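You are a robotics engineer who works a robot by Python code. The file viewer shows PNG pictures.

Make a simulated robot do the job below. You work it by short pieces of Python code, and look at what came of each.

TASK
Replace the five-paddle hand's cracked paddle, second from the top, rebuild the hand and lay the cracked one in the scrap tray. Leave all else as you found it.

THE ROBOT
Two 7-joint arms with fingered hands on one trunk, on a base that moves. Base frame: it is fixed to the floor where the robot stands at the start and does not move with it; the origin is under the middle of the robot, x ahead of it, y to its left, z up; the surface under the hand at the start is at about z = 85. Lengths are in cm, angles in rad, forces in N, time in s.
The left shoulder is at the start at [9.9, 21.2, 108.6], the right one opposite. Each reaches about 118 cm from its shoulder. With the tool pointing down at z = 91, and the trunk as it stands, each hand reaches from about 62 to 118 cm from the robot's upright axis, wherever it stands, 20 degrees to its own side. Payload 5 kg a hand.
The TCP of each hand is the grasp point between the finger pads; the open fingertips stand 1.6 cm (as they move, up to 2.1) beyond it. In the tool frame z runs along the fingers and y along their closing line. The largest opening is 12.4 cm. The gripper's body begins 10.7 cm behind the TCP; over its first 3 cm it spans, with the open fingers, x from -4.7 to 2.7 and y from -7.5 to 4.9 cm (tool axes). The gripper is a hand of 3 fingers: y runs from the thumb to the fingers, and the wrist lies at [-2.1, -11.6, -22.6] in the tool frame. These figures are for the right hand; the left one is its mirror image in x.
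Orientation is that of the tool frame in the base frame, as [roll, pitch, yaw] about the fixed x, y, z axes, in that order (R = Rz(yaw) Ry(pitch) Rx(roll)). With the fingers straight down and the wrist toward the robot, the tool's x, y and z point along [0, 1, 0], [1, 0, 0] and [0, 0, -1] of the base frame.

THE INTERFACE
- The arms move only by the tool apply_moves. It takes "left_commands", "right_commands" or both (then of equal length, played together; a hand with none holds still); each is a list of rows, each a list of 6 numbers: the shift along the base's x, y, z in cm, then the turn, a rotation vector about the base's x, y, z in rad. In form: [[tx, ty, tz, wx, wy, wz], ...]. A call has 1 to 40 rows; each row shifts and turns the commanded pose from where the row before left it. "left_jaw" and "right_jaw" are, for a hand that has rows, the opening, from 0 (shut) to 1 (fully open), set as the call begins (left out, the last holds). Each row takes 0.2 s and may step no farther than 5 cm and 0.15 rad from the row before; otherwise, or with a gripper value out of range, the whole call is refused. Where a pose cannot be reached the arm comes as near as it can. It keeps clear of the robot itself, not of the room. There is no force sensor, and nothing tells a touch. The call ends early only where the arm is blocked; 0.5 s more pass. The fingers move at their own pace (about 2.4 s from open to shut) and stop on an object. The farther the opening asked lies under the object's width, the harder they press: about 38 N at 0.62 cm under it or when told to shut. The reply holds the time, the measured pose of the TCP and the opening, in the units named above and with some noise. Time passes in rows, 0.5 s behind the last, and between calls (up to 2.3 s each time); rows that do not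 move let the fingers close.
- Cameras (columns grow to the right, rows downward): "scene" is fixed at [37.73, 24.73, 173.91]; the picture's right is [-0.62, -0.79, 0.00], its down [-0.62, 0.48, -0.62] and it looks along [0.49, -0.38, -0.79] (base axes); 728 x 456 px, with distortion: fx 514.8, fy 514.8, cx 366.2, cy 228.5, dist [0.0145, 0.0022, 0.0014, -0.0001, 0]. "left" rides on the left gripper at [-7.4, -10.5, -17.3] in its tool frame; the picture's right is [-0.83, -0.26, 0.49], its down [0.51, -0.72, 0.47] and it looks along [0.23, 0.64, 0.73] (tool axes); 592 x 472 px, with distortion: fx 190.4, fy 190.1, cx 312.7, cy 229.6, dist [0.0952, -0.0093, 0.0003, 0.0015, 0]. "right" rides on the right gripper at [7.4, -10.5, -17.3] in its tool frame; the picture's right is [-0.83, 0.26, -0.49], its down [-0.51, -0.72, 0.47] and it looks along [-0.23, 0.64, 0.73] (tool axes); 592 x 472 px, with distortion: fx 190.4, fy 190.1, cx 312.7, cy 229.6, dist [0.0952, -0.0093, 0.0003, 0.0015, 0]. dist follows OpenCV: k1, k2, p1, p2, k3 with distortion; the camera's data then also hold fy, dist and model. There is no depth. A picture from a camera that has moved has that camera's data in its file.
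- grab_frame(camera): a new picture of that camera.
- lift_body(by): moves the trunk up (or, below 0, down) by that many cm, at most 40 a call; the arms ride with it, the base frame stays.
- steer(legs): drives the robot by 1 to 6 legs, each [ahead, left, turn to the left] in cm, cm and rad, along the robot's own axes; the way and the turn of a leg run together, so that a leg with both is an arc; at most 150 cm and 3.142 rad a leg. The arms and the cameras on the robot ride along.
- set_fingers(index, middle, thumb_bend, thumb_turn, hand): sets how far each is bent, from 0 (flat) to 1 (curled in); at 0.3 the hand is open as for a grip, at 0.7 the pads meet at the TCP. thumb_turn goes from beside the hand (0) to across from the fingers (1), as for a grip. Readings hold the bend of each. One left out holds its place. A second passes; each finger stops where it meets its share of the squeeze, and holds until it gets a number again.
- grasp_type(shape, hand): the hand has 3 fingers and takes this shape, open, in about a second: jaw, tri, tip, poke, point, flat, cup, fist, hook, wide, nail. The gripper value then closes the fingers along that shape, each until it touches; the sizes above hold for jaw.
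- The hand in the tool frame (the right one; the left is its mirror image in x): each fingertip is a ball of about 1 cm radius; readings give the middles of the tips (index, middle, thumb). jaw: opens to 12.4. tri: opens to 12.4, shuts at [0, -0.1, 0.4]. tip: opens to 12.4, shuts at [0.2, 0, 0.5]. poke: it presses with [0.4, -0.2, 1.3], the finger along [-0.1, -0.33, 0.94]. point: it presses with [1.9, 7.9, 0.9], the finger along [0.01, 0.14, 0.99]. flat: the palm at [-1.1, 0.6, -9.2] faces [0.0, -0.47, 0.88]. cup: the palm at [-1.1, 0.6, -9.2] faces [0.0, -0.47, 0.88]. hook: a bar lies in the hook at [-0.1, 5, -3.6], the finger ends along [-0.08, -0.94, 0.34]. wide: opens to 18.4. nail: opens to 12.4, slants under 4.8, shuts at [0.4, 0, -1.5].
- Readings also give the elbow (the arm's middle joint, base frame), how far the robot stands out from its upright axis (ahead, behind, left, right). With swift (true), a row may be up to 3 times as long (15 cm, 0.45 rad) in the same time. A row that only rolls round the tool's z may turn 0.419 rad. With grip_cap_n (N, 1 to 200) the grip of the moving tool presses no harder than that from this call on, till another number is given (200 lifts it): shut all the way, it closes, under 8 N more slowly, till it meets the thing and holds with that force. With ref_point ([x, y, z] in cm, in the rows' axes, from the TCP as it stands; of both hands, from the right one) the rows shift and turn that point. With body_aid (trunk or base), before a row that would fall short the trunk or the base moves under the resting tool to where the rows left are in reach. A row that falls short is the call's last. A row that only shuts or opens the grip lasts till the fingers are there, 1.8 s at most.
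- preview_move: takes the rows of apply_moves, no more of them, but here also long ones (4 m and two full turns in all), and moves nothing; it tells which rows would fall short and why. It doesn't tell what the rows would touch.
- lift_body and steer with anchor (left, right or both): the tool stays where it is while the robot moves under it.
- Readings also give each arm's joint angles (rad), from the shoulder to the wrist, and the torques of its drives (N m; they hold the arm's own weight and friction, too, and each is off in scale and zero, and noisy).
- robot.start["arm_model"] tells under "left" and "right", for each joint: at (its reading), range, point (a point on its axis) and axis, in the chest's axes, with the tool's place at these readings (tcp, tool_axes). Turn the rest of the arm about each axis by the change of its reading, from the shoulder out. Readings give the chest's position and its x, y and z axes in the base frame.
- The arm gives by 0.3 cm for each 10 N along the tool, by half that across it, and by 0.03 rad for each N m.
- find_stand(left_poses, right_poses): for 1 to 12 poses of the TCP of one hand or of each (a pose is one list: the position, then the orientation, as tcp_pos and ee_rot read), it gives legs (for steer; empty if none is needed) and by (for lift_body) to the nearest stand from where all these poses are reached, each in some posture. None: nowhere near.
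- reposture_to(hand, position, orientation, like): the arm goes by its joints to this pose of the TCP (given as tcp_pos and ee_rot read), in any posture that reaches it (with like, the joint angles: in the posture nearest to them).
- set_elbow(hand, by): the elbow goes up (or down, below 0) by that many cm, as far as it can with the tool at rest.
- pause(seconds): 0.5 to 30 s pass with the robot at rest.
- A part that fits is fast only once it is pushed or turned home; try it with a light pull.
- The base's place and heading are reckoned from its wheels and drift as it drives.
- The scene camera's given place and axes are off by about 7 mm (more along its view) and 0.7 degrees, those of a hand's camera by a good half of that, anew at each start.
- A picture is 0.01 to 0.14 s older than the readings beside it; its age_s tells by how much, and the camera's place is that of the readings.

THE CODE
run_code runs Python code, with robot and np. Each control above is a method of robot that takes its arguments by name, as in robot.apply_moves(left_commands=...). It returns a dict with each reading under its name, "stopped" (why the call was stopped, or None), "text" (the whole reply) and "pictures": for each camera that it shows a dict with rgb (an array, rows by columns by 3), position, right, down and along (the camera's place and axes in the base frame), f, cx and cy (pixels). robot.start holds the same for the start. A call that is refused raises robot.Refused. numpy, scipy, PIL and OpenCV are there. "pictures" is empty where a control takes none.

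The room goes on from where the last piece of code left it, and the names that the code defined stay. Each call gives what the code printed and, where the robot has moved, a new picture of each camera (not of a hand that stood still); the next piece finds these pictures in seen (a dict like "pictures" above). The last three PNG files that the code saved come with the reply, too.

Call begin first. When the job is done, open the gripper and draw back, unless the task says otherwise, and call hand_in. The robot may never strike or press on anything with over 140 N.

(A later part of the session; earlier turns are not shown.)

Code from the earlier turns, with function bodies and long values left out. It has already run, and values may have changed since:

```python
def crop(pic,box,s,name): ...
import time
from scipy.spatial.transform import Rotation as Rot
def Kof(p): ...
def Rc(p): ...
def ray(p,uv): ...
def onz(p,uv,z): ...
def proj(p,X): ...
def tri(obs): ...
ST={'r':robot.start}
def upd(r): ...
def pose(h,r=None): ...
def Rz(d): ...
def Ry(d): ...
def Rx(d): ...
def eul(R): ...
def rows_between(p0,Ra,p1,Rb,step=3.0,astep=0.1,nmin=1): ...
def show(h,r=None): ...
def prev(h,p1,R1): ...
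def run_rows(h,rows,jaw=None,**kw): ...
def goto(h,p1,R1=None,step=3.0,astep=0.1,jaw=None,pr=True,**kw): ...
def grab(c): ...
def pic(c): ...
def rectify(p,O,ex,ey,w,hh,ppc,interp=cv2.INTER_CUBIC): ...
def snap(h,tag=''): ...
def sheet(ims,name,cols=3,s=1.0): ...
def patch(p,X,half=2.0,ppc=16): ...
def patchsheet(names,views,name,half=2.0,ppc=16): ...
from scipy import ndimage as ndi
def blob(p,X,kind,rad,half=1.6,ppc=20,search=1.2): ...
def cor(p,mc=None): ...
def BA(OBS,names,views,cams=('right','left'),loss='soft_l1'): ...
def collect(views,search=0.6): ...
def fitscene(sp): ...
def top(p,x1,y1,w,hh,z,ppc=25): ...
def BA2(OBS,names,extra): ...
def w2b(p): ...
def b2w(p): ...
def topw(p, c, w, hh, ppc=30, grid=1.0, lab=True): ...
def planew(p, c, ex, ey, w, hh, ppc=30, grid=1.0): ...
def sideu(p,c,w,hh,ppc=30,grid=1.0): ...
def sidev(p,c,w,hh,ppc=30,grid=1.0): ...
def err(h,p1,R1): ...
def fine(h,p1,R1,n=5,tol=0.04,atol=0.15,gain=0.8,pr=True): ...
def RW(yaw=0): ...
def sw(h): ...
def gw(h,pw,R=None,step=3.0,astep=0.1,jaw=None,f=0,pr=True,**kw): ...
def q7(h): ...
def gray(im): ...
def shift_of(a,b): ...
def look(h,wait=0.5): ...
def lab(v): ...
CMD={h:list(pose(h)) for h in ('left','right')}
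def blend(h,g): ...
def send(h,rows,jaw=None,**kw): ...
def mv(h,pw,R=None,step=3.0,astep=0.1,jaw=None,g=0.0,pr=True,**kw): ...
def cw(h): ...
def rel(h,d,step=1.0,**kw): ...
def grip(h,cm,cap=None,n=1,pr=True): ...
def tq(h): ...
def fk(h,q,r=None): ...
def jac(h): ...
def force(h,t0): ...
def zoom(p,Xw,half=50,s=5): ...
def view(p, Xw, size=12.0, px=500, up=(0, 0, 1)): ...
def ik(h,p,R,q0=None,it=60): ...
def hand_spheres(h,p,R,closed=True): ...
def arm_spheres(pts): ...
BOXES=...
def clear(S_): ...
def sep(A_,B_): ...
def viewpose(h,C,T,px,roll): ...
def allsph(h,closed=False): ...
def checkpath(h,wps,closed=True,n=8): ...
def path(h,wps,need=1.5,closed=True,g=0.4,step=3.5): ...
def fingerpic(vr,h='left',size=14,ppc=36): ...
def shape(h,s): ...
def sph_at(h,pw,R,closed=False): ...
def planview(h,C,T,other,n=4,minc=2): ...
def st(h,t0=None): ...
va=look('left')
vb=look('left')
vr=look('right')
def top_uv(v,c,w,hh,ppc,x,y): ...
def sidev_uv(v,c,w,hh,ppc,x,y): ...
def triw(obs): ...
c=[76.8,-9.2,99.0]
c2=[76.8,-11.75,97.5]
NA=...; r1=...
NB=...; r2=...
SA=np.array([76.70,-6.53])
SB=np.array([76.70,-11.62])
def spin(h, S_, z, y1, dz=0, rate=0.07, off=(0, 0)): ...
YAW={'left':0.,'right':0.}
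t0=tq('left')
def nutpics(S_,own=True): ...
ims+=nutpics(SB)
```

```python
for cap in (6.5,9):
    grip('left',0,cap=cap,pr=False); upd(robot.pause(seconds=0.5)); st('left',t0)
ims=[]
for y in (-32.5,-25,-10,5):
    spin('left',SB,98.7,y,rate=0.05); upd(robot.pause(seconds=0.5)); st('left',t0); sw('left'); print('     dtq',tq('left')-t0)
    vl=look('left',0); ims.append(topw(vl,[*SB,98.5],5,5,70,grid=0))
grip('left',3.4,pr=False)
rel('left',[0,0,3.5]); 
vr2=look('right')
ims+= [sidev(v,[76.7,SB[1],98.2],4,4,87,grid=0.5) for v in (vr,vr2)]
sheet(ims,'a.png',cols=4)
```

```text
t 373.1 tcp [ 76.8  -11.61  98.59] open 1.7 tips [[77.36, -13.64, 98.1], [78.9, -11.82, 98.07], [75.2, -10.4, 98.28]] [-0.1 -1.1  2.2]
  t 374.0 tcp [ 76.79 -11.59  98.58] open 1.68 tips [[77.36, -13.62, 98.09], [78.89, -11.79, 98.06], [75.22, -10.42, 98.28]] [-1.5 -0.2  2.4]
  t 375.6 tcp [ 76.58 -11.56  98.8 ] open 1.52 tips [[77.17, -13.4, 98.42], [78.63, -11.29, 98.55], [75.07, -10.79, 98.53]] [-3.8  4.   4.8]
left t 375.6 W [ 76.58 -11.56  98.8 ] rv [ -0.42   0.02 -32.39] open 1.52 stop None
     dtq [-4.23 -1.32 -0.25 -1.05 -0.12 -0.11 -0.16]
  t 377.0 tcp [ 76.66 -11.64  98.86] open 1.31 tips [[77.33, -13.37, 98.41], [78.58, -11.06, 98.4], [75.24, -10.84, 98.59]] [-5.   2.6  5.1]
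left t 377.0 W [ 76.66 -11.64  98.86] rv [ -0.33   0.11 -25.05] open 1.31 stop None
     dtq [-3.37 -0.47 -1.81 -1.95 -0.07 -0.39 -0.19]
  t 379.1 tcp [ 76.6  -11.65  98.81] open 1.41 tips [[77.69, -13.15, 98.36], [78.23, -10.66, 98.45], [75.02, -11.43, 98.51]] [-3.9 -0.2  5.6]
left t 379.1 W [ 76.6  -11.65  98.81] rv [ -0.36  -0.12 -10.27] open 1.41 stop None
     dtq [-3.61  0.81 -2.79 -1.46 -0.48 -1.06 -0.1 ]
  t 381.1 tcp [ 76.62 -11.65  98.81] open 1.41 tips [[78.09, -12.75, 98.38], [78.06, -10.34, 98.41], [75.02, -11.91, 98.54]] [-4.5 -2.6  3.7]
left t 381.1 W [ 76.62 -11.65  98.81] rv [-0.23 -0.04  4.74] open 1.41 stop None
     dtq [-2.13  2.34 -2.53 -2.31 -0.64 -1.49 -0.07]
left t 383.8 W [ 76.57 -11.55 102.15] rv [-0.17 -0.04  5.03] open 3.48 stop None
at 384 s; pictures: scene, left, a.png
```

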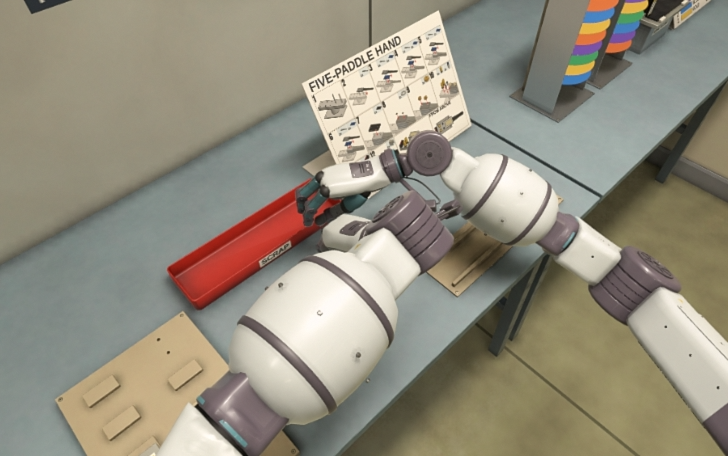

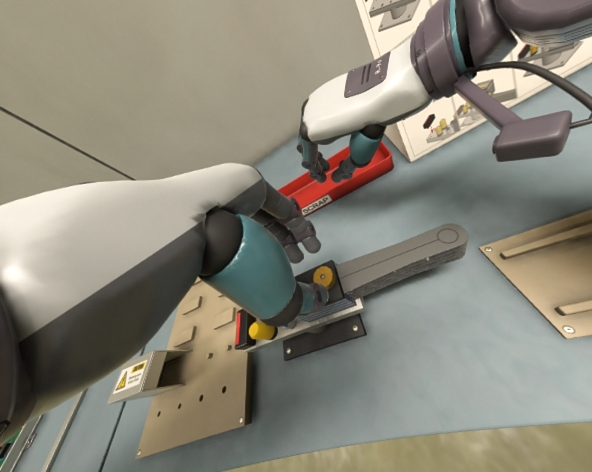

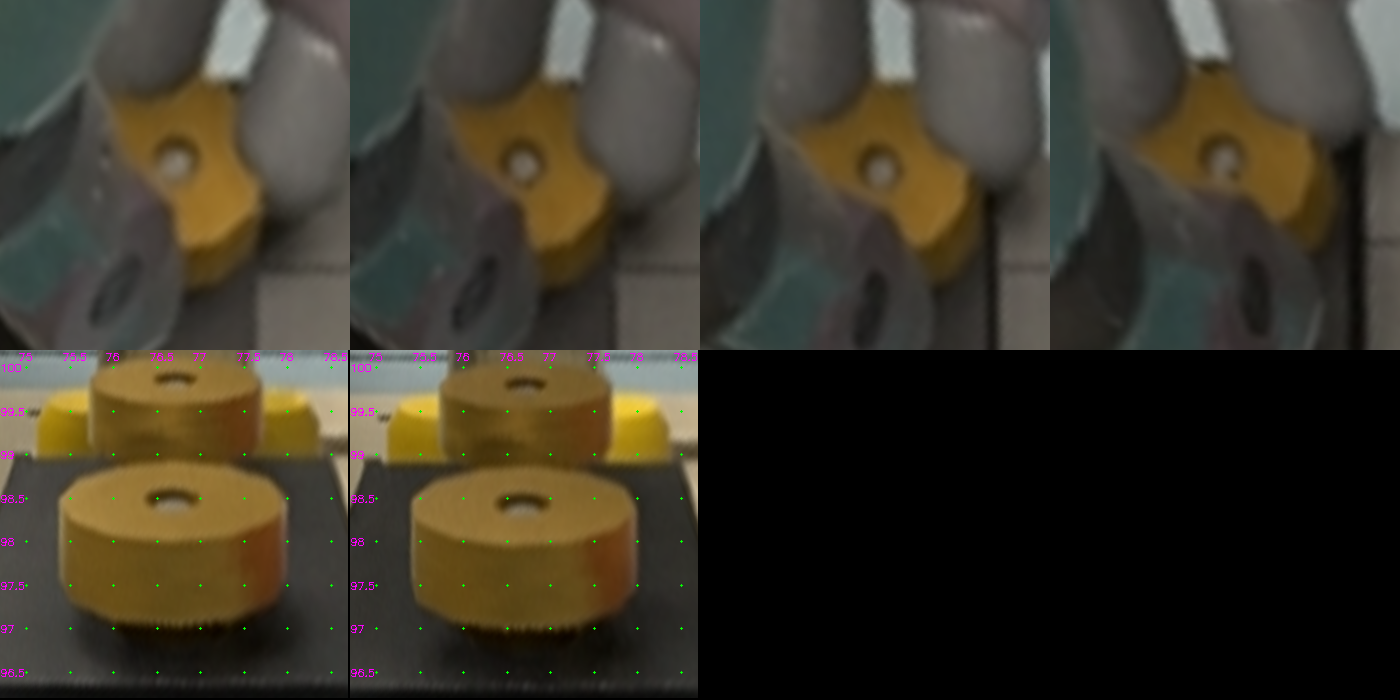

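```python
def sn(h,S_,t0=None,tag=''):
    T=np.array(ST['r'][h+'_fingertips']); p,R=pose(h); Tw=np.array([b2w(p+R@t) for t in T])
    rv=np.degrees(Rot.from_matrix(R@CMD[h][1].T).as_rotvec())
    print(tag,'t',ST['r']['time'],'tcp-cmd',b2w(p-CMD[h][0]).round(2),'rot',rv.round(1),'open',ST['r'][h+'_opening'],'r',np.linalg.norm(Tw[:,:2]-S_,axis=1).round(2),'z',Tw[:,2].round(2),'' if t0 is None else force(h,t0))
spin('left',SB,101.5,-20,rate=0.12); upd(robot.pause(seconds=0.5)); blend('left',0.4)
mv('left',[*SB,100],RW(-20),step=1,g=0.4)
mv('left',[*SB,98.45],RW(-20),step=0.7,g=0.3)
t0=tq('left')
for cap in (3,6,10,14,19,25):
    grip('left',0,cap=cap,pr=False); sn('left',SB,t0,cap); upd(robot.pause(seconds=1.5)); sn('left',SB,t0,'  ')
    if ST['r']['left_opening']<1.25: break
sheet(nutpics(SB),'a.png',cols=2)
```

```text
left t 387.4 W [ 76.6  -11.6  100.05] rv [ -0.05   0.04 -20.18] open 3.48 stop None
left t 389.2 W [ 76.69 -11.75  98.46] rv [ -0.06  -0.02 -20.18] open 3.5 stop None
3 t 390.7 tcp-cmd [ 0.08 -0.1   0.22] rot [-0.  -0.  -0.1] open 1.23 r [2.05 2.12 1.73] z [98.13 98.25 98.27] [ 0.2 -0.3  6.4]
   t 392.5 tcp-cmd [-0.08 -0.12  0.27] rot [-0.   0.1 -0.1] open 0.83 r [2.04 1.82 1.58] z [98.21 98.37 98.31] [-1.6  1.4  6.9]
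at 393 s; pictures: scene, left, a.png
```

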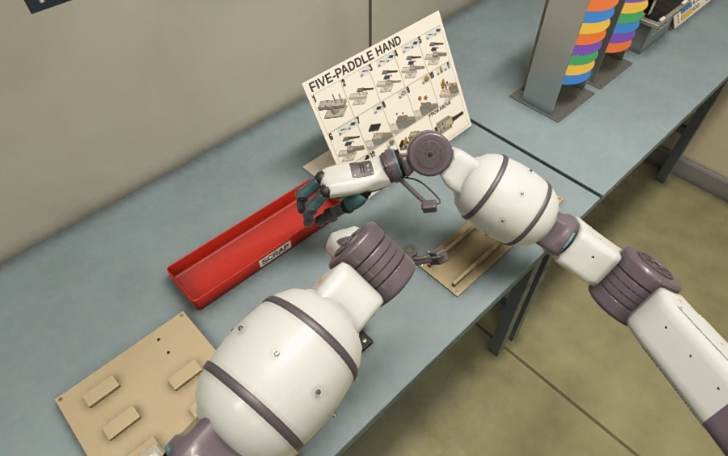

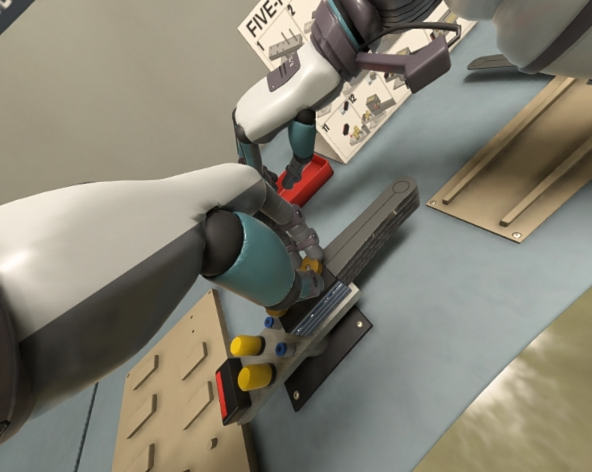

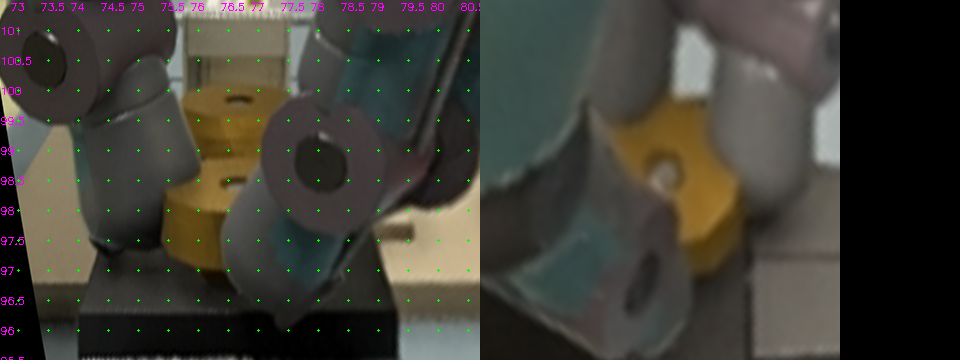

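```python
upd(robot.pause(seconds=1.5)); sn('left',SB,t0,'wait')
for z in (98.75,99.0,99.3):
    grip('left',3.3,pr=False)
    mv('left',[*SB,z],RW(-20),step=0.7,g=0.3,pr=False)
    t0=tq('left')
    grip('left',0,cap=3,pr=False); sn('left',SB,t0,z)
    for k in range(3):
        upd(robot.pause(seconds=1)); sn('left',SB,t0,'     ')
grip('left',3.3,pr=False)
```

```text
wait t 394.6 tcp-cmd [-0.12 -0.11  0.25] rot [-0.   0.1 -0.1] open 0.81 r [2.   1.79 1.62] z [98.18 98.35 98.29] [-1.2 -0.4  3.7]
98.75 t 398.6 tcp-cmd [ 0.02 -0.11 -0.05] rot [-0.   0.  -0.1] open 1.39 r [2.03 1.97 1.86] z [98.14 98.09 98.41] [ 0.4 -1.1  0.2]
      t 399.6 tcp-cmd [ 0.02 -0.11 -0.06] rot [-0.   0.  -0.1] open 1.38 r [2.03 1.8  1.76] z [98.12 98.16 98.33] [ 2.2 -2.6 -1.2]
      t 400.6 tcp-cmd [ 0.02 -0.11 -0.06] rot [-0.   0.  -0.1] open 1.38 r [2.03 1.8  1.76] z [98.12 98.16 98.33] [ 3.2 -2.3 -1.3]
      t 401.6 tcp-cmd [ 0.02 -0.11 -0.06] rot [-0.   0.  -0.1] open 1.38 r [2.03 1.8  1.76] z [98.12 98.16 98.33] [ 0.7 -1.3 -1. ]
99.0 t 405.3 tcp-cmd [0.04 0.06 0.02] rot [-0.   0.  -0.2] open 1.8 r [2.07 2.13 2.05] z [98.56 98.55 98.72] [ 0.5 -1.  -0.6]
      t 406.3 tcp-cmd [0.04 0.06 0.03] rot [-0.   0.  -0.1] open 1.67 r [2.07 2.13 2.05] z [98.58 98.57 98.74] [ 2.2 -1.8 -0.8]
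      t 407.3 tcp-cmd [0.04 0.06 0.03] rot [-0.   0.  -0.1] open 1.67 r [2.07 2.13 2.05] z [98.58 98.57 98.74] [-0.1 -0.9  0.3]
      t 408.3 tcp-cmd [0.04 0.06 0.03] rot [-0.   0.  -0.1] open 1.67 r [2.07 2.13 2.05] z [98.58 98.57 98.74] [-0.8 -0.9 -0.1]
99.3 t 412.1 tcp-cmd [0.09 0.07 0.08] rot [0.  0.  0.3] open 1.48 r [2.15 2.03 1.88] z [98.78 98.86 99.05] [-0.6  1.7  1.9]
      t 413.1 tcp-cmd [0.1  0.05 0.09] rot [-0.  -0.   0.3] open 1.46 r [2.17 2.   1.87] z [98.79 98.83 99.06] [ 0.8 -0.8  2.6]
      t 414.1 tcp-cmd [0.1  0.05 0.09] rot [-0.  -0.   0.3] open 1.46 r [2.17 2.   1.87] z [98.79 98.83 99.06] [ 1.6 -0.6  2.2]
      t 415.1 tcp-cmd [0.1  0.05 0.09] rot [0.  0.  0.3] open 1.46 r [2.17 2.   1.87] z [98.79 98.83 99.06] [ 0.7 -0.4  2.9]
at 417 s; pictures: scene, left
```

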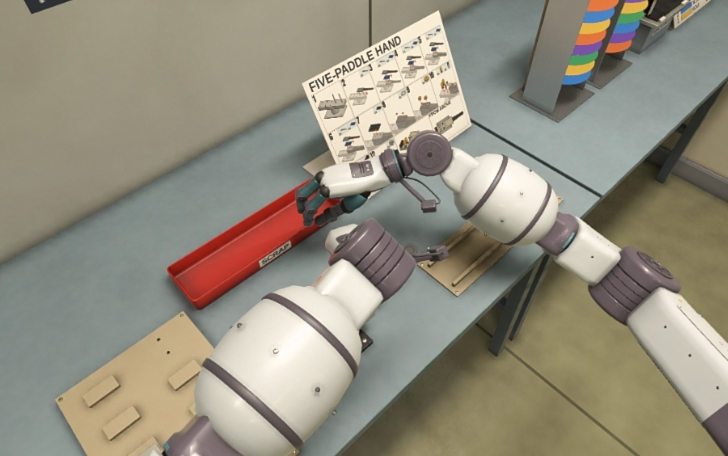

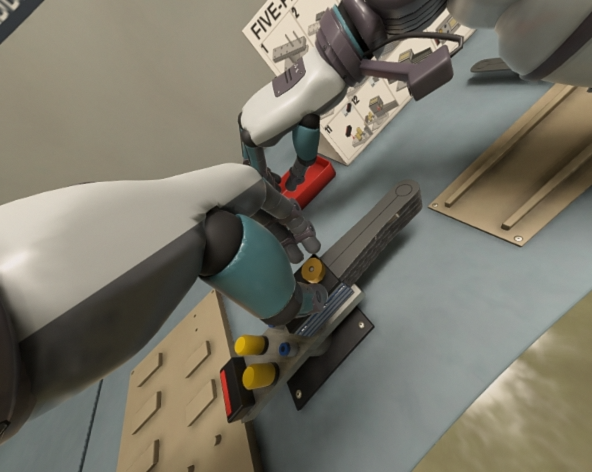

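```python
spin('left',SB,100,0,rate=0.1); upd(robot.pause(seconds=0.5)); blend('left',0.4)
mv('left',[*SB,98.7],RW(0),step=0.7,g=0.3)
def tqavg(h,n=3):
    a=[]
    for i in range(n): upd(robot.pause(seconds=0.5)); a.append(tq(h))
    return np.mean(a,0)
def force2(h,t0,t1):
    J=jac(h)[:3]; return b2w(np.linalg.lstsq(J.T,-(t1-t0),rcond=None)[0]).round(1)
mv('left',[SB[0]+0.2,SB[1],98.7],pr=False)
t0=tqavg('left')
for d in np.arange(0.4,1.9,0.15):
    mv('left',[SB[0]+d,SB[1],98.7],pr=False); F=force2('left',t0,tqavg('left',2)); sn('left',SB,None,'%.2f %s'%(d,F))
    if np.linalg.norm(F)>16: break
mv('left',[*SB,98.7],step=0.5,g=0.3)
```

```text
left t 420.0 W [ 76.75 -11.65  98.83] rv [-0.17 -0.09  0.04] open 3.43 stop None
0.40 [ 0.2 -0.6 -0.4] t 423.4 tcp-cmd [-0.02 -0.06 -0.03] rot [-0.1 -0.1  0. ] open 3.43 r [3.27 3.15 2.37] z [98.2  98.13 98.33] 
0.55 [-0.4  0.3 -0.3] t 425.0 tcp-cmd [-0.02  0.08  0.07] rot [-0.1  0.   0. ] open 3.42 r [3.35 3.34 2.27] z [98.29 98.23 98.37] 
0.70 [-0.5  0.8 -0.9] t 426.5 tcp-cmd [-0.09 -0.08  0.04] rot [-0.1  0.   0. ] open 3.31 r [3.49 3.36 2.18] z [98.26 98.2  98.34] 
0.85 [-3.2  0.1 -0.7] t 428.2 tcp-cmd [-0.07 -0.04  0.04] rot [-0.1  0.   0. ] open 3.37 r [3.64 3.53 2.01] z [98.26 98.2  98.34] 
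1.00 [-4.3 -0.6 -1.3] t 429.8 tcp-cmd [-0.07 -0.08  0.11] rot [-0.1  0.   0. ] open 3.34 r [3.79 3.66 1.89] z [98.33 98.27 98.35] 
1.15 [-7.8  0.2 -1.5] t 431.5 tcp-cmd [-0.27 -0.04  0.05] rot [-0.1  0.  -0. ] open 3.24 r [3.72 3.62 1.94] z [98.27 98.21 98.36] 
1.30 [-10.2   1.3  -2.8] t 433.0 tcp-cmd [-0.4  -0.01  0.02] rot [-0.   0.2 -0.1] open 3.4 r [3.73 3.65 1.95] z [98.23 98.17 98.35] 
1.45 [-14.2   2.3  -1.9] t 434.8 tcp-cmd [-0.5  -0.07  0.18] rot [-0.   0.2 -0.1] open 3.25 r [3.8  3.69 2.  ] z [98.39 98.33 98.45] 
1.60 [-17.3   2.3  -1.4] t 436.3 tcp-cmd [-0.65 -0.05  0.16] rot [-0.   0.3 -0.3] open 3.26 r [3.8  3.69 2.  ] z [98.37 98.31 98.43] 
left t 438.0 W [ 76.48 -11.6   98.69] rv [-0.11  0.02  0.04] open 3.2 stop None
at 438 s; pictures: scene, left
```

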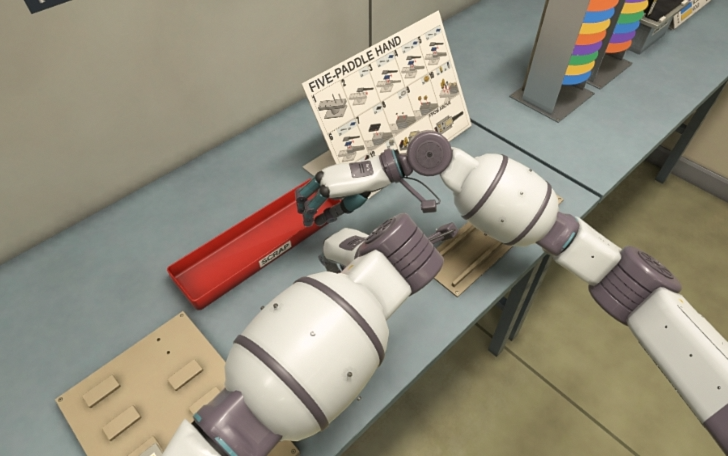

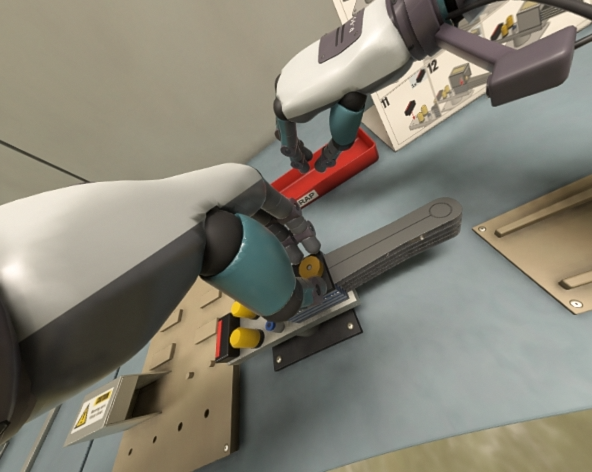

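```python
VN0=look('right')
def stroke(h,S_,z,y0,y1,ask=1.25,dz=0,rate=0.07,segs=3,verbose=True,zup=2.6,opn=3.3):
    if ST['r'][h+'_opening']<opn-0.4: grip(h,opn,cap=200,pr=False)
    c=cw(h)
    if abs(YAW[h]-y0)>1 or np.linalg.norm(c[:2]-S_)>0.5:
        if c[2]<z+zup-0.3: mv(h,[c[0],c[1],z+zup],step=1.3,pr=False)
        spin(h,S_,z+zup,y0,rate=0.14)
    upd(robot.pause(seconds=0.5)); blend(h,0.5)
    mv(h,[*S_,z+1.0],RW(y0),step=1,g=0.4,pr=False)
    mv(h,[*S_,z],RW(y0),step=0.7,g=0.3,pr=False)
    t0=tq(h)
    grip(h,ask,cap=7,pr=False); send(h,[[0]*6],grip_cap_n=200); sn(h,S_,t0,'grip')
    for k in range(1,segs+1):
        spin(h,S_,z+dz*k/segs,y0+(y1-y0)*k/segs,rate=rate)
        if verbose or k==segs: sn(h,S_,t0,'%d'%YAW[h])
        if ST['r']['stopped']: break
    return t0
def release(h,opn=3.3,zup=2.6):
    grip(h,opn,cap=200,pr=False); rel(h,[0,0,zup],step=1.3,pr=False)
stroke('left',SB,98.7,-135,35,segs=6)
release('left',zup=3.5)
VN1=look('right')
sheet([sidev(v,[76.7,SB[1],98.2],4,4,120,grid=0.5) for v in (vr,VN1)],'a.png',cols=2)
```

```text
grip t 448.6 tcp-cmd [-0.02  0.17  0.08] rot [ 0.  -0.   0.1] open 1.85 r [1.83 2.04 1.92] z [98.35 98.38 98.43] [ 1.2  1.8 -0.9]
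-106 t 450.7 tcp-cmd [-0.15  0.13  0.  ] rot [-0.1  0.1 -0.1] open 1.64 r [1.85 2.1  1.93] z [98.39 98.33 98.35] [-9.2  7.9  0.7]
-78 t 452.7 tcp-cmd [-0.36 -0.1   0.04] rot [-0.3  0.2 -0.3] open 1.63 r [2.1 2.1 1.8] z [98.36 98.37 98.41] [-13.5   5.2   1.7]
-50 t 454.7 tcp-cmd [-0.21 -0.36  0.01] rot [-0.3 -0.1 -0.3] open 1.62 r [2.19 2.19 1.7 ] z [98.33 98.35 98.38] [-20.8   4.1   3.6]
-21 t 456.8 tcp-cmd [-0.29 -0.39 -0.12] rot [-0.2 -0.2 -0.4] open 1.63 r [2.08 1.9  1.91] z [98.27 98.21 98.35] [-15.   -1.8   5.3]
6 t 458.9 tcp-cmd [-0.02 -0.46  0.  ] rot [-0.3 -0.1 -0.2] open 1.73 r [2.15 1.96 1.85] z [98.35 98.31 98.48] [-9.4 -5.   5.2]
35 t 461.0 tcp-cmd [ 0.03 -0.35  0.02] rot [-0.  -0.3 -0.3] open 1.71 r [1.98 1.92 1.91] z [98.37 98.34 98.49] [-6.7 -7.2  7.4]
at 464 s; pictures: scene, left, a.png
```

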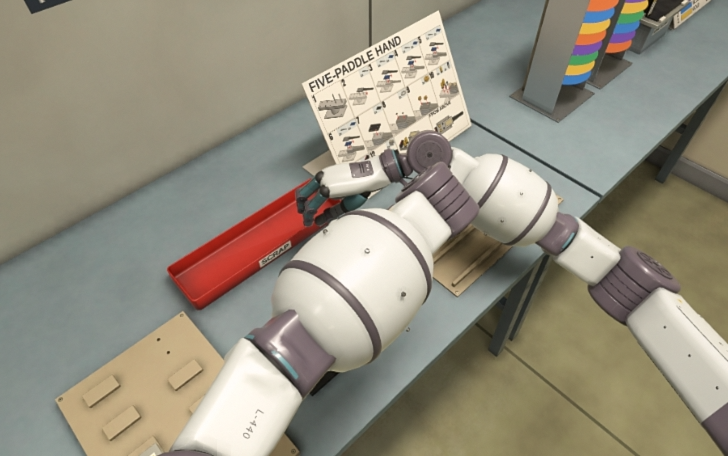

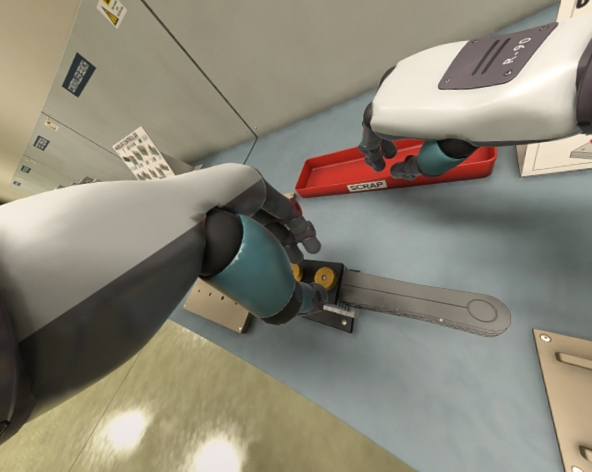

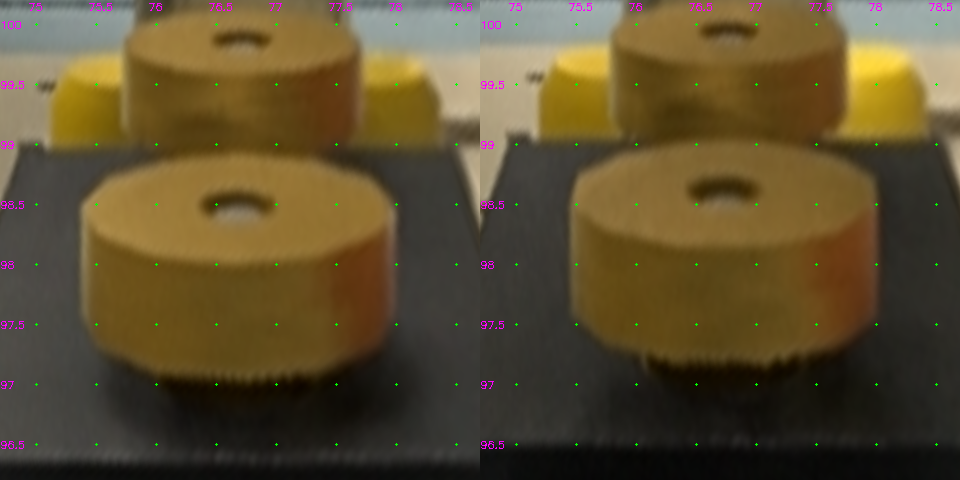

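```python
def edge_at(prof,zs,lo,hi,sign):
    g=ndi.gaussian_filter1d(prof,2.0,order=1)*sign; m=(zs>=lo)&(zs<=hi); i=np.argmax(np.where(m,g,-1e9))
    a,b,c=g[i-1],g[i],g[i+1]; return zs[i]+(zs[1]-zs[0])*0.5*(a-c)/(a-2*b+c)
def nutheight(v,S_):
    ppc=60; im=sidev(v,[76.7,S_[1]-1.27,98],0.8,6,ppc,grid=0).astype(float); zs=101-np.arange(im.shape[0])/ppc
    y=(im[...,0]-im[...,2]).mean(1)
    zb=edge_at(y,zs,97.2,99.6,-1)
    im=sidev(v,[76.7,-12.85,96.5],3.0,2,ppc,grid=0).astype(float); z2=97.5-np.arange(im.shape[0])/ppc
    zr=edge_at(im.mean((1,2)),z2,96.0,96.7,1)
    return round(zb-(zr-96.3),3),round(zr,3)
print(nutheight(vr,SB),nutheight(VN0,SB),nutheight(VN1,SB))
OFF={'left':np.array([-0.03,-0.08])}
def stroke(h,S_,z,y0,y1,ask=1.3,dz=0,rate=0.09,segs=6,verbose=False,zup=2.6,opn=3.3,cap=200):
    S2=np.array(S_)+OFF[h]
    if ST['r'][h+'_opening']<opn-0.4: grip(h,opn,cap=200,pr=False)
    c=cw(h)
    if abs(YAW[h]-y0)>1 or np.linalg.norm(c[:2]-S2)>0.8:
        if c[2]<z+zup-0.3: mv(h,[c[0],c[1],z+zup],step=1.3,pr=False)
        spin(h,S2,z+zup,y0,rate=0.14)
    upd(robot.pause(seconds=0.5)); blend(h,0.5)
    mv(h,[*S2,z+1.0],RW(y0),step=1,g=0.4,pr=False)
    mv(h,[*S2,z],RW(y0),step=0.7,g=0.3,pr=False)
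    t0=tq(h)
    grip(h,ask,cap=7,pr=False); send(h,[[0]*6],grip_cap_n=cap)
    if verbose: sn(h,S_,t0,'grip')
    c=S2.copy(); mx=0; vel=np.zeros(2)
    for k in range(1,segs+1):
        spin(h,c,z+dz*k/segs,y0+(y1-y0)*k/segs,rate=rate)
        d=b2w(pose(h)[0]-CMD[h][0])[:2]; mx=max(mx,np.linalg.norm(d))
        if verbose: sn(h,S_,t0,'%d'%YAW[h])
        c=c+0.7*d
        if ST['r']['stopped'] or ST['r'][h+'_opening']<1.0: print('ABORT'); break
    sn(h,S_,None,'end maxdefl %.2f shift %s'%(mx,(c-S2).round(2)))
    return t0
w0=time.time()
for i in range(3):
    stroke('left',SB,98.7,-140,40,dz=0.05,verbose=(i==0)); release('left',zup=3.0); v=look('right'); print(nutheight(v,SB),time.time()-w0)
sheet([sidev(x,[76.7,SB[1],98.2],4,4,120,grid=0.5) for x in (vr,v)],'a.png',cols=2)
```

```text
(np.float64(97.641), np.float64(96.232)) (np.float64(97.629), np.float64(96.33)) (np.float64(97.642), np.float64(96.36))
grip t 474.0 tcp-cmd [ 0.24  0.05 -0.06] rot [-0.2  0.2  0.2] open 1.79 r [1.76 2.18 1.88] z [98.26 98.27 98.42] [ 2.   3.1 -2.4]
-110 t 475.7 tcp-cmd [0.11 0.07 0.03] rot [ 0.  -0.1  0.1] open 1.63 r [1.87 2.17 1.8 ] z [98.37 98.29 98.48] [-3.8  7.1 -0.6]
-80 t 477.3 tcp-cmd [-0.02  0.06  0.04] rot [-0.3 -0.2  0.1] open 1.65 r [1.9  2.15 1.73] z [98.4  98.35 98.39] [-9.5  7.8  0. ]
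-50 t 478.9 tcp-cmd [-0.1  -0.02 -0.05] rot [-0.  -0.   0.2] open 1.78 r [2.08 2.08 1.85] z [98.32 98.26 98.37] [-17.5  11.5   4.1]
-20 t 480.6 tcp-cmd [ 0.05 -0.14  0.1 ] rot [-0.2 -0.2  0. ] open 1.54 r [2.11 2.03 1.69] z [98.38 98.31 98.55] [-19.4   9.4   8.4]
10 t 482.3 tcp-cmd [-0.06 -0.23  0.16] rot [ 0.1 -0.2  0.4] open 1.55 r [2.04 1.79 1.95] z [98.53 98.51 98.61] [-21.8   7.2   6.7]
40 t 484.0 tcp-cmd [ 0.03 -0.04  0.01] rot [-0.2  0.   0.3] open 1.65 r [1.99 1.78 2.04] z [98.38 98.34 98.48] [-18.1   3.8   8.7]
end maxdefl 0.24 shift [ 0.01 -0.22] t 484.0 tcp-cmd [ 0.03 -0.04  0.01] rot [-0.2  0.   0.3] open 1.65 r [1.99 1.78 2.04] z [98.38 98.34 98.48] 
(np.float64(97.66), np.float64(96.403)) 44.02959942817688
end maxdefl 0.29 shift [-0.03 -0.27] t 507.0 tcp-cmd [ 0.14 -0.25  0.03] rot [-0.1  0.1 -0.3] open 1.68 r [2.01 1.65 2.04] z [98.41 98.51 98.53] 
(np.float64(97.701), np.float64(96.418)) 78.89017081260681
end maxdefl 0.25 shift [-0.15  0.18] t 530.5 tcp-cmd [0.04 0.08 0.06] rot [-0.1 -0.1  0. ] open 1.16 r [1.76 2.17 1.88] z [98.32 98.27 98.46] 
(np.float64(97.74), np.float64(96.413)) 114.87266230583191
at 533 s; pictures: scene, left, a.png
```

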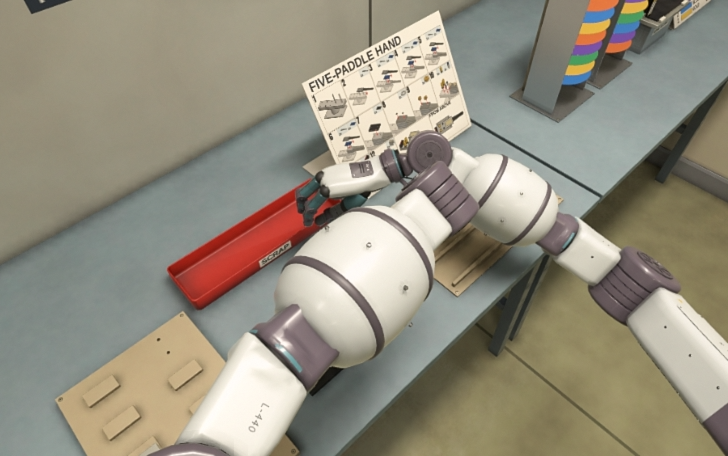

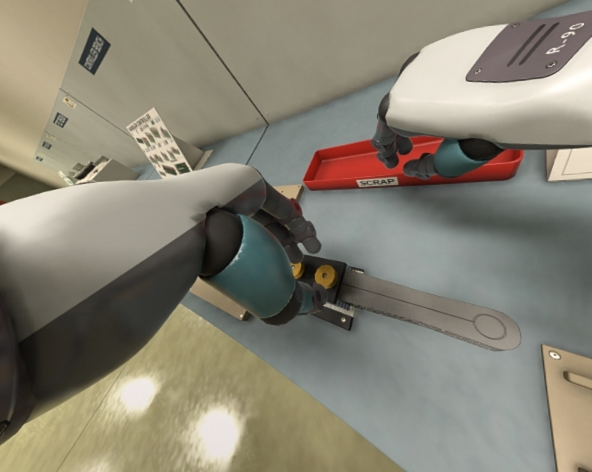

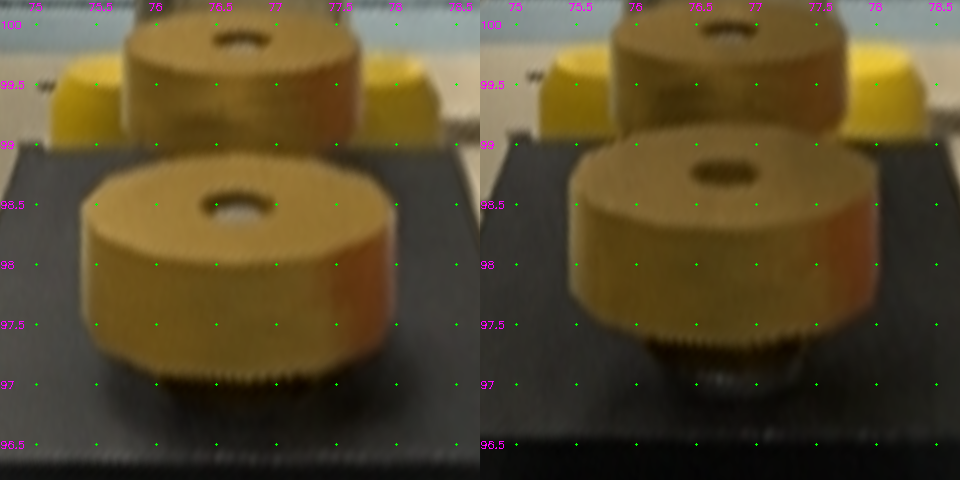

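```python
def nutz(v,S_,guess):
    ppc=60
    im=sidev(v,[76.7,-12.85,96.5],3.0,2,ppc,grid=0).astype(float); z2=97.5-np.arange(im.shape[0])/ppc
    zr=edge_at(im.mean((1,2)),z2,96.0,96.7,1)
    im=sidev(v,[76.7,S_[1],guess],1.4,0.9,ppc,grid=0).astype(float)[...,0]
    g=ndi.gaussian_filter(im,(3,8))-ndi.gaussian_filter(im,(9,16)); g[:8]=0; g[-8:]=0; iy,ix=np.unravel_index(np.argmin(g),g.shape)
    a,b,c=g[iy-1,ix],g[iy,ix],g[iy+1,ix]; y=iy+0.5*(a-c)/(a-2*b+c)
    return round(float(guess+0.45-y/ppc-(zr-96.23)),3)
print([nutz(x,SB,98.6) for x in (vr,VN0,VN1,v)])
def quick(h,S_,z,y0,y1,ask=1.5,dz=0.0,segs=3,rate=0.13,zup=2.4,opn=3.1,rel_=True):
    S2=np.array(S_)+OFF[h]
    if abs(YAW[h]-y0)>1:
        n=int(np.ceil(abs(np.radians(y0-YAW[h]))/0.3)); w=np.radians(y0-YAW[h])/n
        send(h,[[0,0,0,0,0,float(w)]]*n,jaw=opn/12.4); YAW[h]=y0
    mv(h,[*S2,z+1.2],RW(y0),step=1.3,g=0.4,pr=False)
    mv(h,[*S2,z],RW(y0),step=0.7,pr=False)
    grip(h,ask,cap=7,pr=False)
    c=S2.copy(); mx=0
    for k in range(1,segs+1):
        spin(h,c,z+dz*k/segs,y0+(y1-y0)*k/segs,rate=rate)
        d=b2w(pose(h)[0]-CMD[h][0])[:2]; mx=max(mx,np.linalg.norm(d)); c=c+0.7*d
        if ST['r']['stopped'] or ST['r'][h+'_opening']<1.0: print('ABORT'); return False
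    sn(h,S_,None,'defl %.2f shift %s'%(mx,(c-S2).round(2)))
    if rel_:
        grip(h,2.7,pr=False); rel(h,[0,0,zup],step=1.3,pr=False)
    return True
zn=nutz(v,SB,98.7); w0=time.time(); HB=[zn]
for i in range(5):
    ok=quick('left',SB,zn+0.1,-145,55,dz=0.055); v=look('right',0); zn=nutz(v,SB,zn+0.15); HB.append(zn); print('   nut',zn,round(time.time()-w0))
    if not ok: break
sheet([sidev(x,[76.7,SB[1],98.4],4,4,120,grid=0.5) for x in (vr,v)],'a.png',cols=2)
```

```text
[98.525, 98.513, 98.502, 98.576]
defl 0.16 shift [-0.18 -0.11] t 548.0 tcp-cmd [ 0.01 -0.05 -0.01] rot [ 0. -0. -0.] open 1.5 r [1.63 1.83 2.14] z [98.26 98.29 98.47] 
   nut 98.619 49
ABORT
   nut 98.676 85
at 562 s; pictures: scene, left, a.png
```

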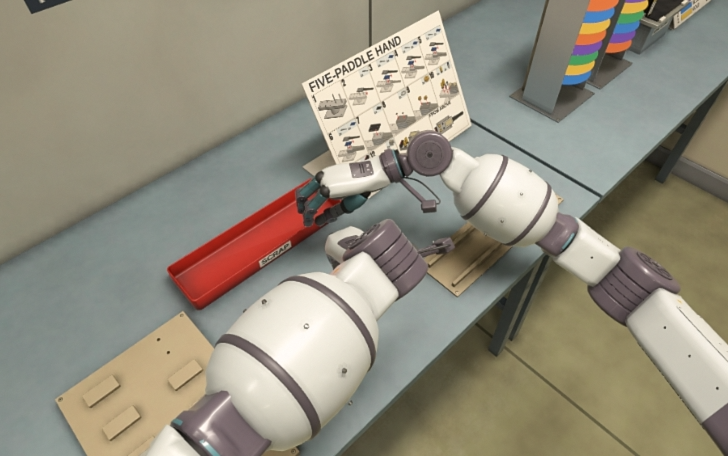

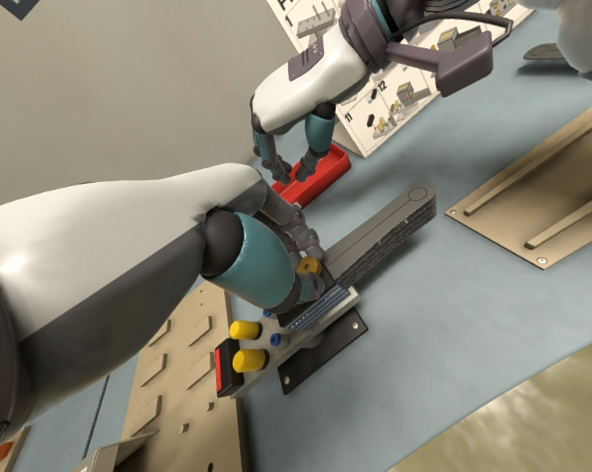

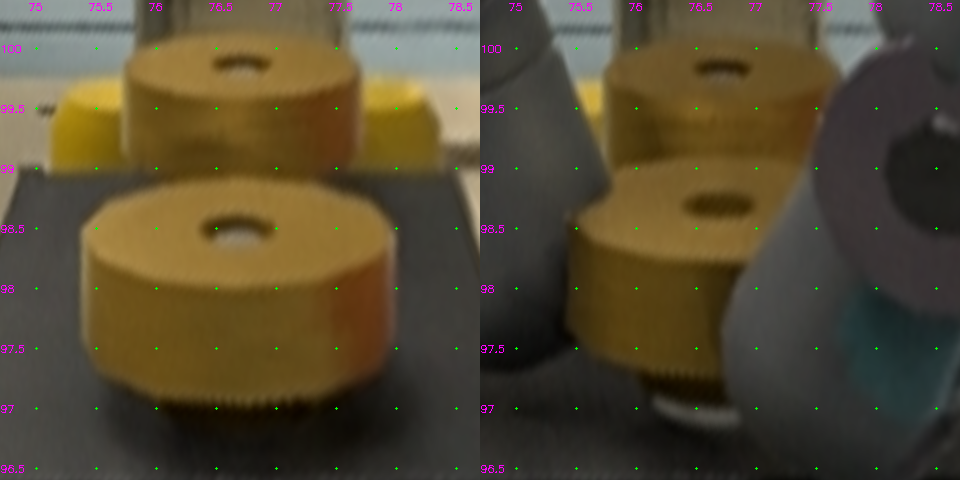

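```python
print(ST['r']['text'][:700]); sn('left',SB); print(YAW)
upd(robot.pause(seconds=0.5)); sn('left',SB); print(ST['r']['left_fingertips'])
```

```text
time: 562.4
left_tcp_pos: [77.34, -3.99, 98.75]
left_ee_rot: [3.14, 0.004, 1.471]
left_opening: 0.99
left_shape: tri
left_bend: [0.66, 0.66, 0.67, 1.0]
left_fingertips: [[-1.27, 1.54, 0.49], [1.33, 1.58, 0.47], [0.2, -1.81, 0.33]]
left_joint angles: [2.59, 0.494, -1.777, 1.838, 1.271, -1.26, 1.325]
left_joint torques: [38.37, -4.71, 13.93, -2.14, -0.33, -0.04, 0.25]
left_elbow: [50.51, 40.9, 124.64]
right_tcp_pos: [95.79, -7.63, 97.29]
right_ee_rot: [2.539, 0.107, 2.684]
right_opening: 0.52
right_shape: jaw
right_bend: [0.68, 0.69, 0.68, 1.0]
right_fingertips: [[0.82, 1.29, 0.48], [-1.44, 1.19, 0.42], [-0.02, -1.29, 0.44]]
right_joint angles: [1.778, 0.576, -0.785, 1.319, 1.773, -0.915, -0.8
 t 562.4 tcp-cmd [-0.14  0.04 -0.01] rot [-0.2 -0.1  0.2] open 0.99 r [1.94 1.93 1.94] z [98.27 98.28 98.42] 
{'left': -11.666666666666657, 'right': 0.0}
 t 563.0 tcp-cmd [-0.1   0.06 -0.03] rot [-0.1  0.   0.2] open 0.96 r [1.84 1.76 1.78] z [98.25 98.2  98.38] 
[[-1.25, 1.42, 0.48], [1.29, 1.34, 0.53], [0.04, -1.68, 0.35]]
at 563 s; pictures: scene
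```

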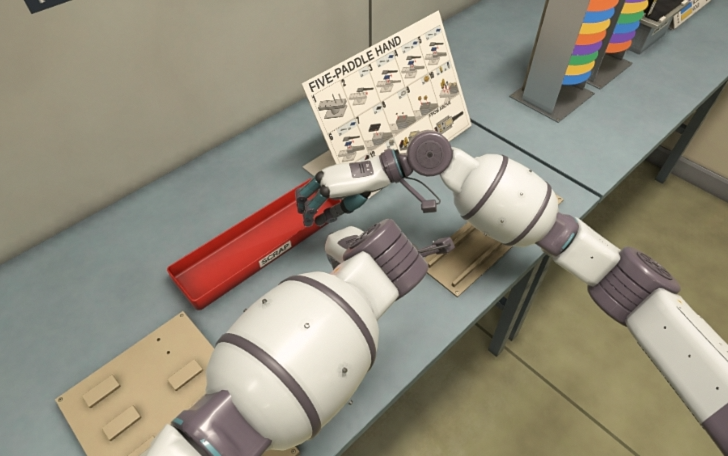

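```python
def quick(h,S_,z,y0,y1,ask=1.5,dz=0.0,segs=3,rate=0.13,zup=2.4,opn=3.1,rel_=True,cap=None,tm=False):
    S2=np.array(S_)+OFF[h]; T=[time.time()]
    if abs(YAW[h]-y0)>1:
        n=int(np.ceil(abs(np.radians(y0-YAW[h]))/0.3)); w=np.radians(y0-YAW[h])/n
        send(h,[[0,0,0,0,0,float(w)]]*n,jaw=opn/12.4); YAW[h]=y0
    T.append(time.time())
    mv(h,[*S2,z+1.2],RW(y0),step=1.3,g=0.4,pr=False)
    mv(h,[*S2,z],RW(y0),step=0.7,pr=False); T.append(time.time())
    grip(h,ask,cap=7,pr=False); T.append(time.time())
    if cap: send(h,[[0]*6],grip_cap_n=cap)
    c=S2.copy(); mx=0
    for k in range(1,segs+1):
        spin(h,c,z+dz*k/segs,y0+(y1-y0)*k/segs,rate=rate)
        d=b2w(pose(h)[0]-CMD[h][0])[:2]; mx=max(mx,np.linalg.norm(d)); c=c+0.7*d
        if ST['r']['stopped'] or ST['r'][h+'_opening']<0.6: print('ABORT'); return False
    T.append(time.time())
    sn(h,S_,None,'defl %.2f shift %s'%(mx,(c-S2).round(2)))
    if rel_:
        grip(h,2.7,pr=False); rel(h,[0,0,zup],step=1.3,pr=False)
    T.append(time.time())
    if tm: print(np.diff(T).round(1))
    return True
spin('left',cw('left')[:2],cw('left')[2],55,rate=0.13); release('left',2.7,2.4)
w0=time.time(); v=look('right',0); print(time.time()-w0); zn=nutz(v,SB,98.7); HB.append(zn); print(zn)
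for i in range(5):
    ok=quick('left',SB,zn+0.15,-145,55,dz=0.055,ask=1.55,cap=200,tm=True); v=look('right',0); zn=nutz(v,SB,zn+0.15); HB.append(zn); print('   nut',zn,round(time.time()-w0))
    if not ok: break
sheet([sidev(x,[76.7,SB[1],98.4],4,4,120,grid=0.5) for x in (vr,v)],'a.png',cols=2)
```

```text
0.7955315113067627
98.654
defl 0.15 shift [ 0.04 -0.25] t 583.4 tcp-cmd [-0.01 -0.09 -0.02] rot [-0.1  0.3 -0.1] open 1.02 r [1.8  1.72 2.1 ] z [98.32 98.38 98.5 ] 
[ 2.1  2.3  4.7 30.   9.3]
   nut 98.692 50
defl 0.16 shift [-0.03  0.18] t 601.7 tcp-cmd [-0.09  0.01 -0.15] rot [ 0.1 -0.3 -0.2] open 1.29 r [1.99 1.99 1.98] z [98.28 98.31 98.34] 
[ 2.3  4.3  4.5 27.9  5.3]
   nut 98.704 96
defl 0.20 shift [-0.02 -0.11] t 618.3 tcp-cmd [ 0.19 -0.08 -0.05] rot [-0.3 -0.6  0.3] open 1.9 r [2.   1.69 2.14] z [98.52 98.44 98.58] 
[ 2.8  1.4  1.9 13.6  4.8]
   nut 98.75 121
defl 0.13 shift [-0.1  -0.08] t 635.3 tcp-cmd [ 0.   -0.03 -0.14] rot [-0.3 -0.4  0.1] open 1.73 r [1.93 1.89 2.08] z [98.47 98.47 98.51] 
[ 2.   1.6  1.4 10.4  4.3]
   nut 98.784 142
defl 0.28 shift [-0.03 -0.12] t 651.7 tcp-cmd [ 0.12 -0.25 -0.19] rot [-0.3 -0.4  0.3] open 1.82 r [1.93 1.83 2.13] z [98.36 98.35 98.48] 
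[2.2 2.  0.9 7.3 5. ]
   nut 98.788 160
at 654 s; pictures: scene, left, a.png
```

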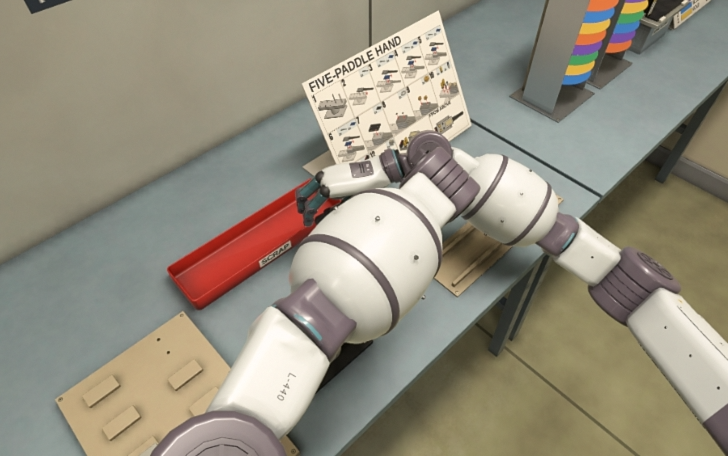

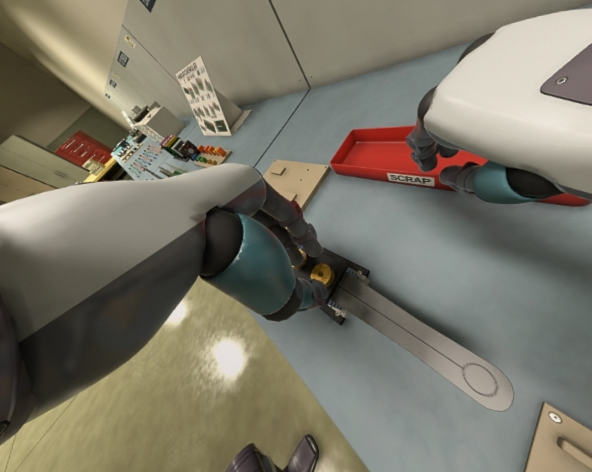

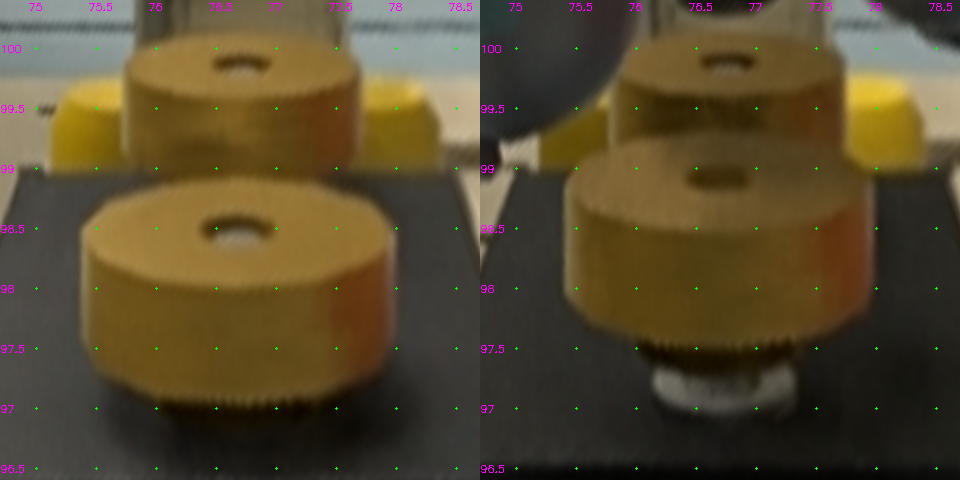

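```python
def holepos(v,S_,guess,w=1.4,hh=0.8):
    ppc=60
    im=sidev(v,[76.7,S_[1],guess],w+1,hh+0.6,ppc,grid=0).astype(float)[...,0]
    g=ndi.gaussian_filter(im,(3,8))-ndi.gaussian_filter(im,(7,14)); g[:18]=0; g[-18:]=0; g[:,:30]=0; g[:,-30:]=0
    iy,ix=np.unravel_index(np.argmin(g),g.shape)
    a,b,c=g[iy-1,ix],g[iy,ix],g[iy+1,ix]; y=iy+0.5*(a-c)/(a-2*b+c)
    return round(float(guess+(hh+0.6)/2-y/ppc),3)
refA=holepos(vr,SA,98.5)
def gaugeB(v,guess): return round(holepos(v,SB,guess)-(holepos(v,SA,98.55)-refA),3)
print(refA,[gaugeB(x,g_) for x,g_ in ((vr,98.5),(VN0,98.5),(VN1,98.6),(v,98.9))])
zn=gaugeB(v,98.9); HB=[zn]; w0=time.time()
for i in range(4):
    ok=quick('left',SB,zn+0.1,-145,55,dz=0.055,ask=1.55,cap=200); v=look('right',0); zn=gaugeB(v,zn+0.1); HB.append(zn); print('   nut',zn,round(time.time()-w0))
    if not ok or HB[-1]-HB[-2]<0.01: break
sheet([sidev(x,[76.7,SB[1],98.4],4,4,120,grid=0.5) for x in (vr,v)],'a.png',cols=2)
```

```text
98.533 [98.529, 98.541, 98.562, 98.889]
defl 0.17 shift [-0.04 -0.12] t 669.2 tcp-cmd [-0.05 -0.1  -0.09] rot [-0.1 -0.   0.2] open 1.71 r [1.88 1.94 2.06] z [98.53 98.57 98.62] 
   nut 98.895 18
at 672 s; pictures: scene, a.png
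```

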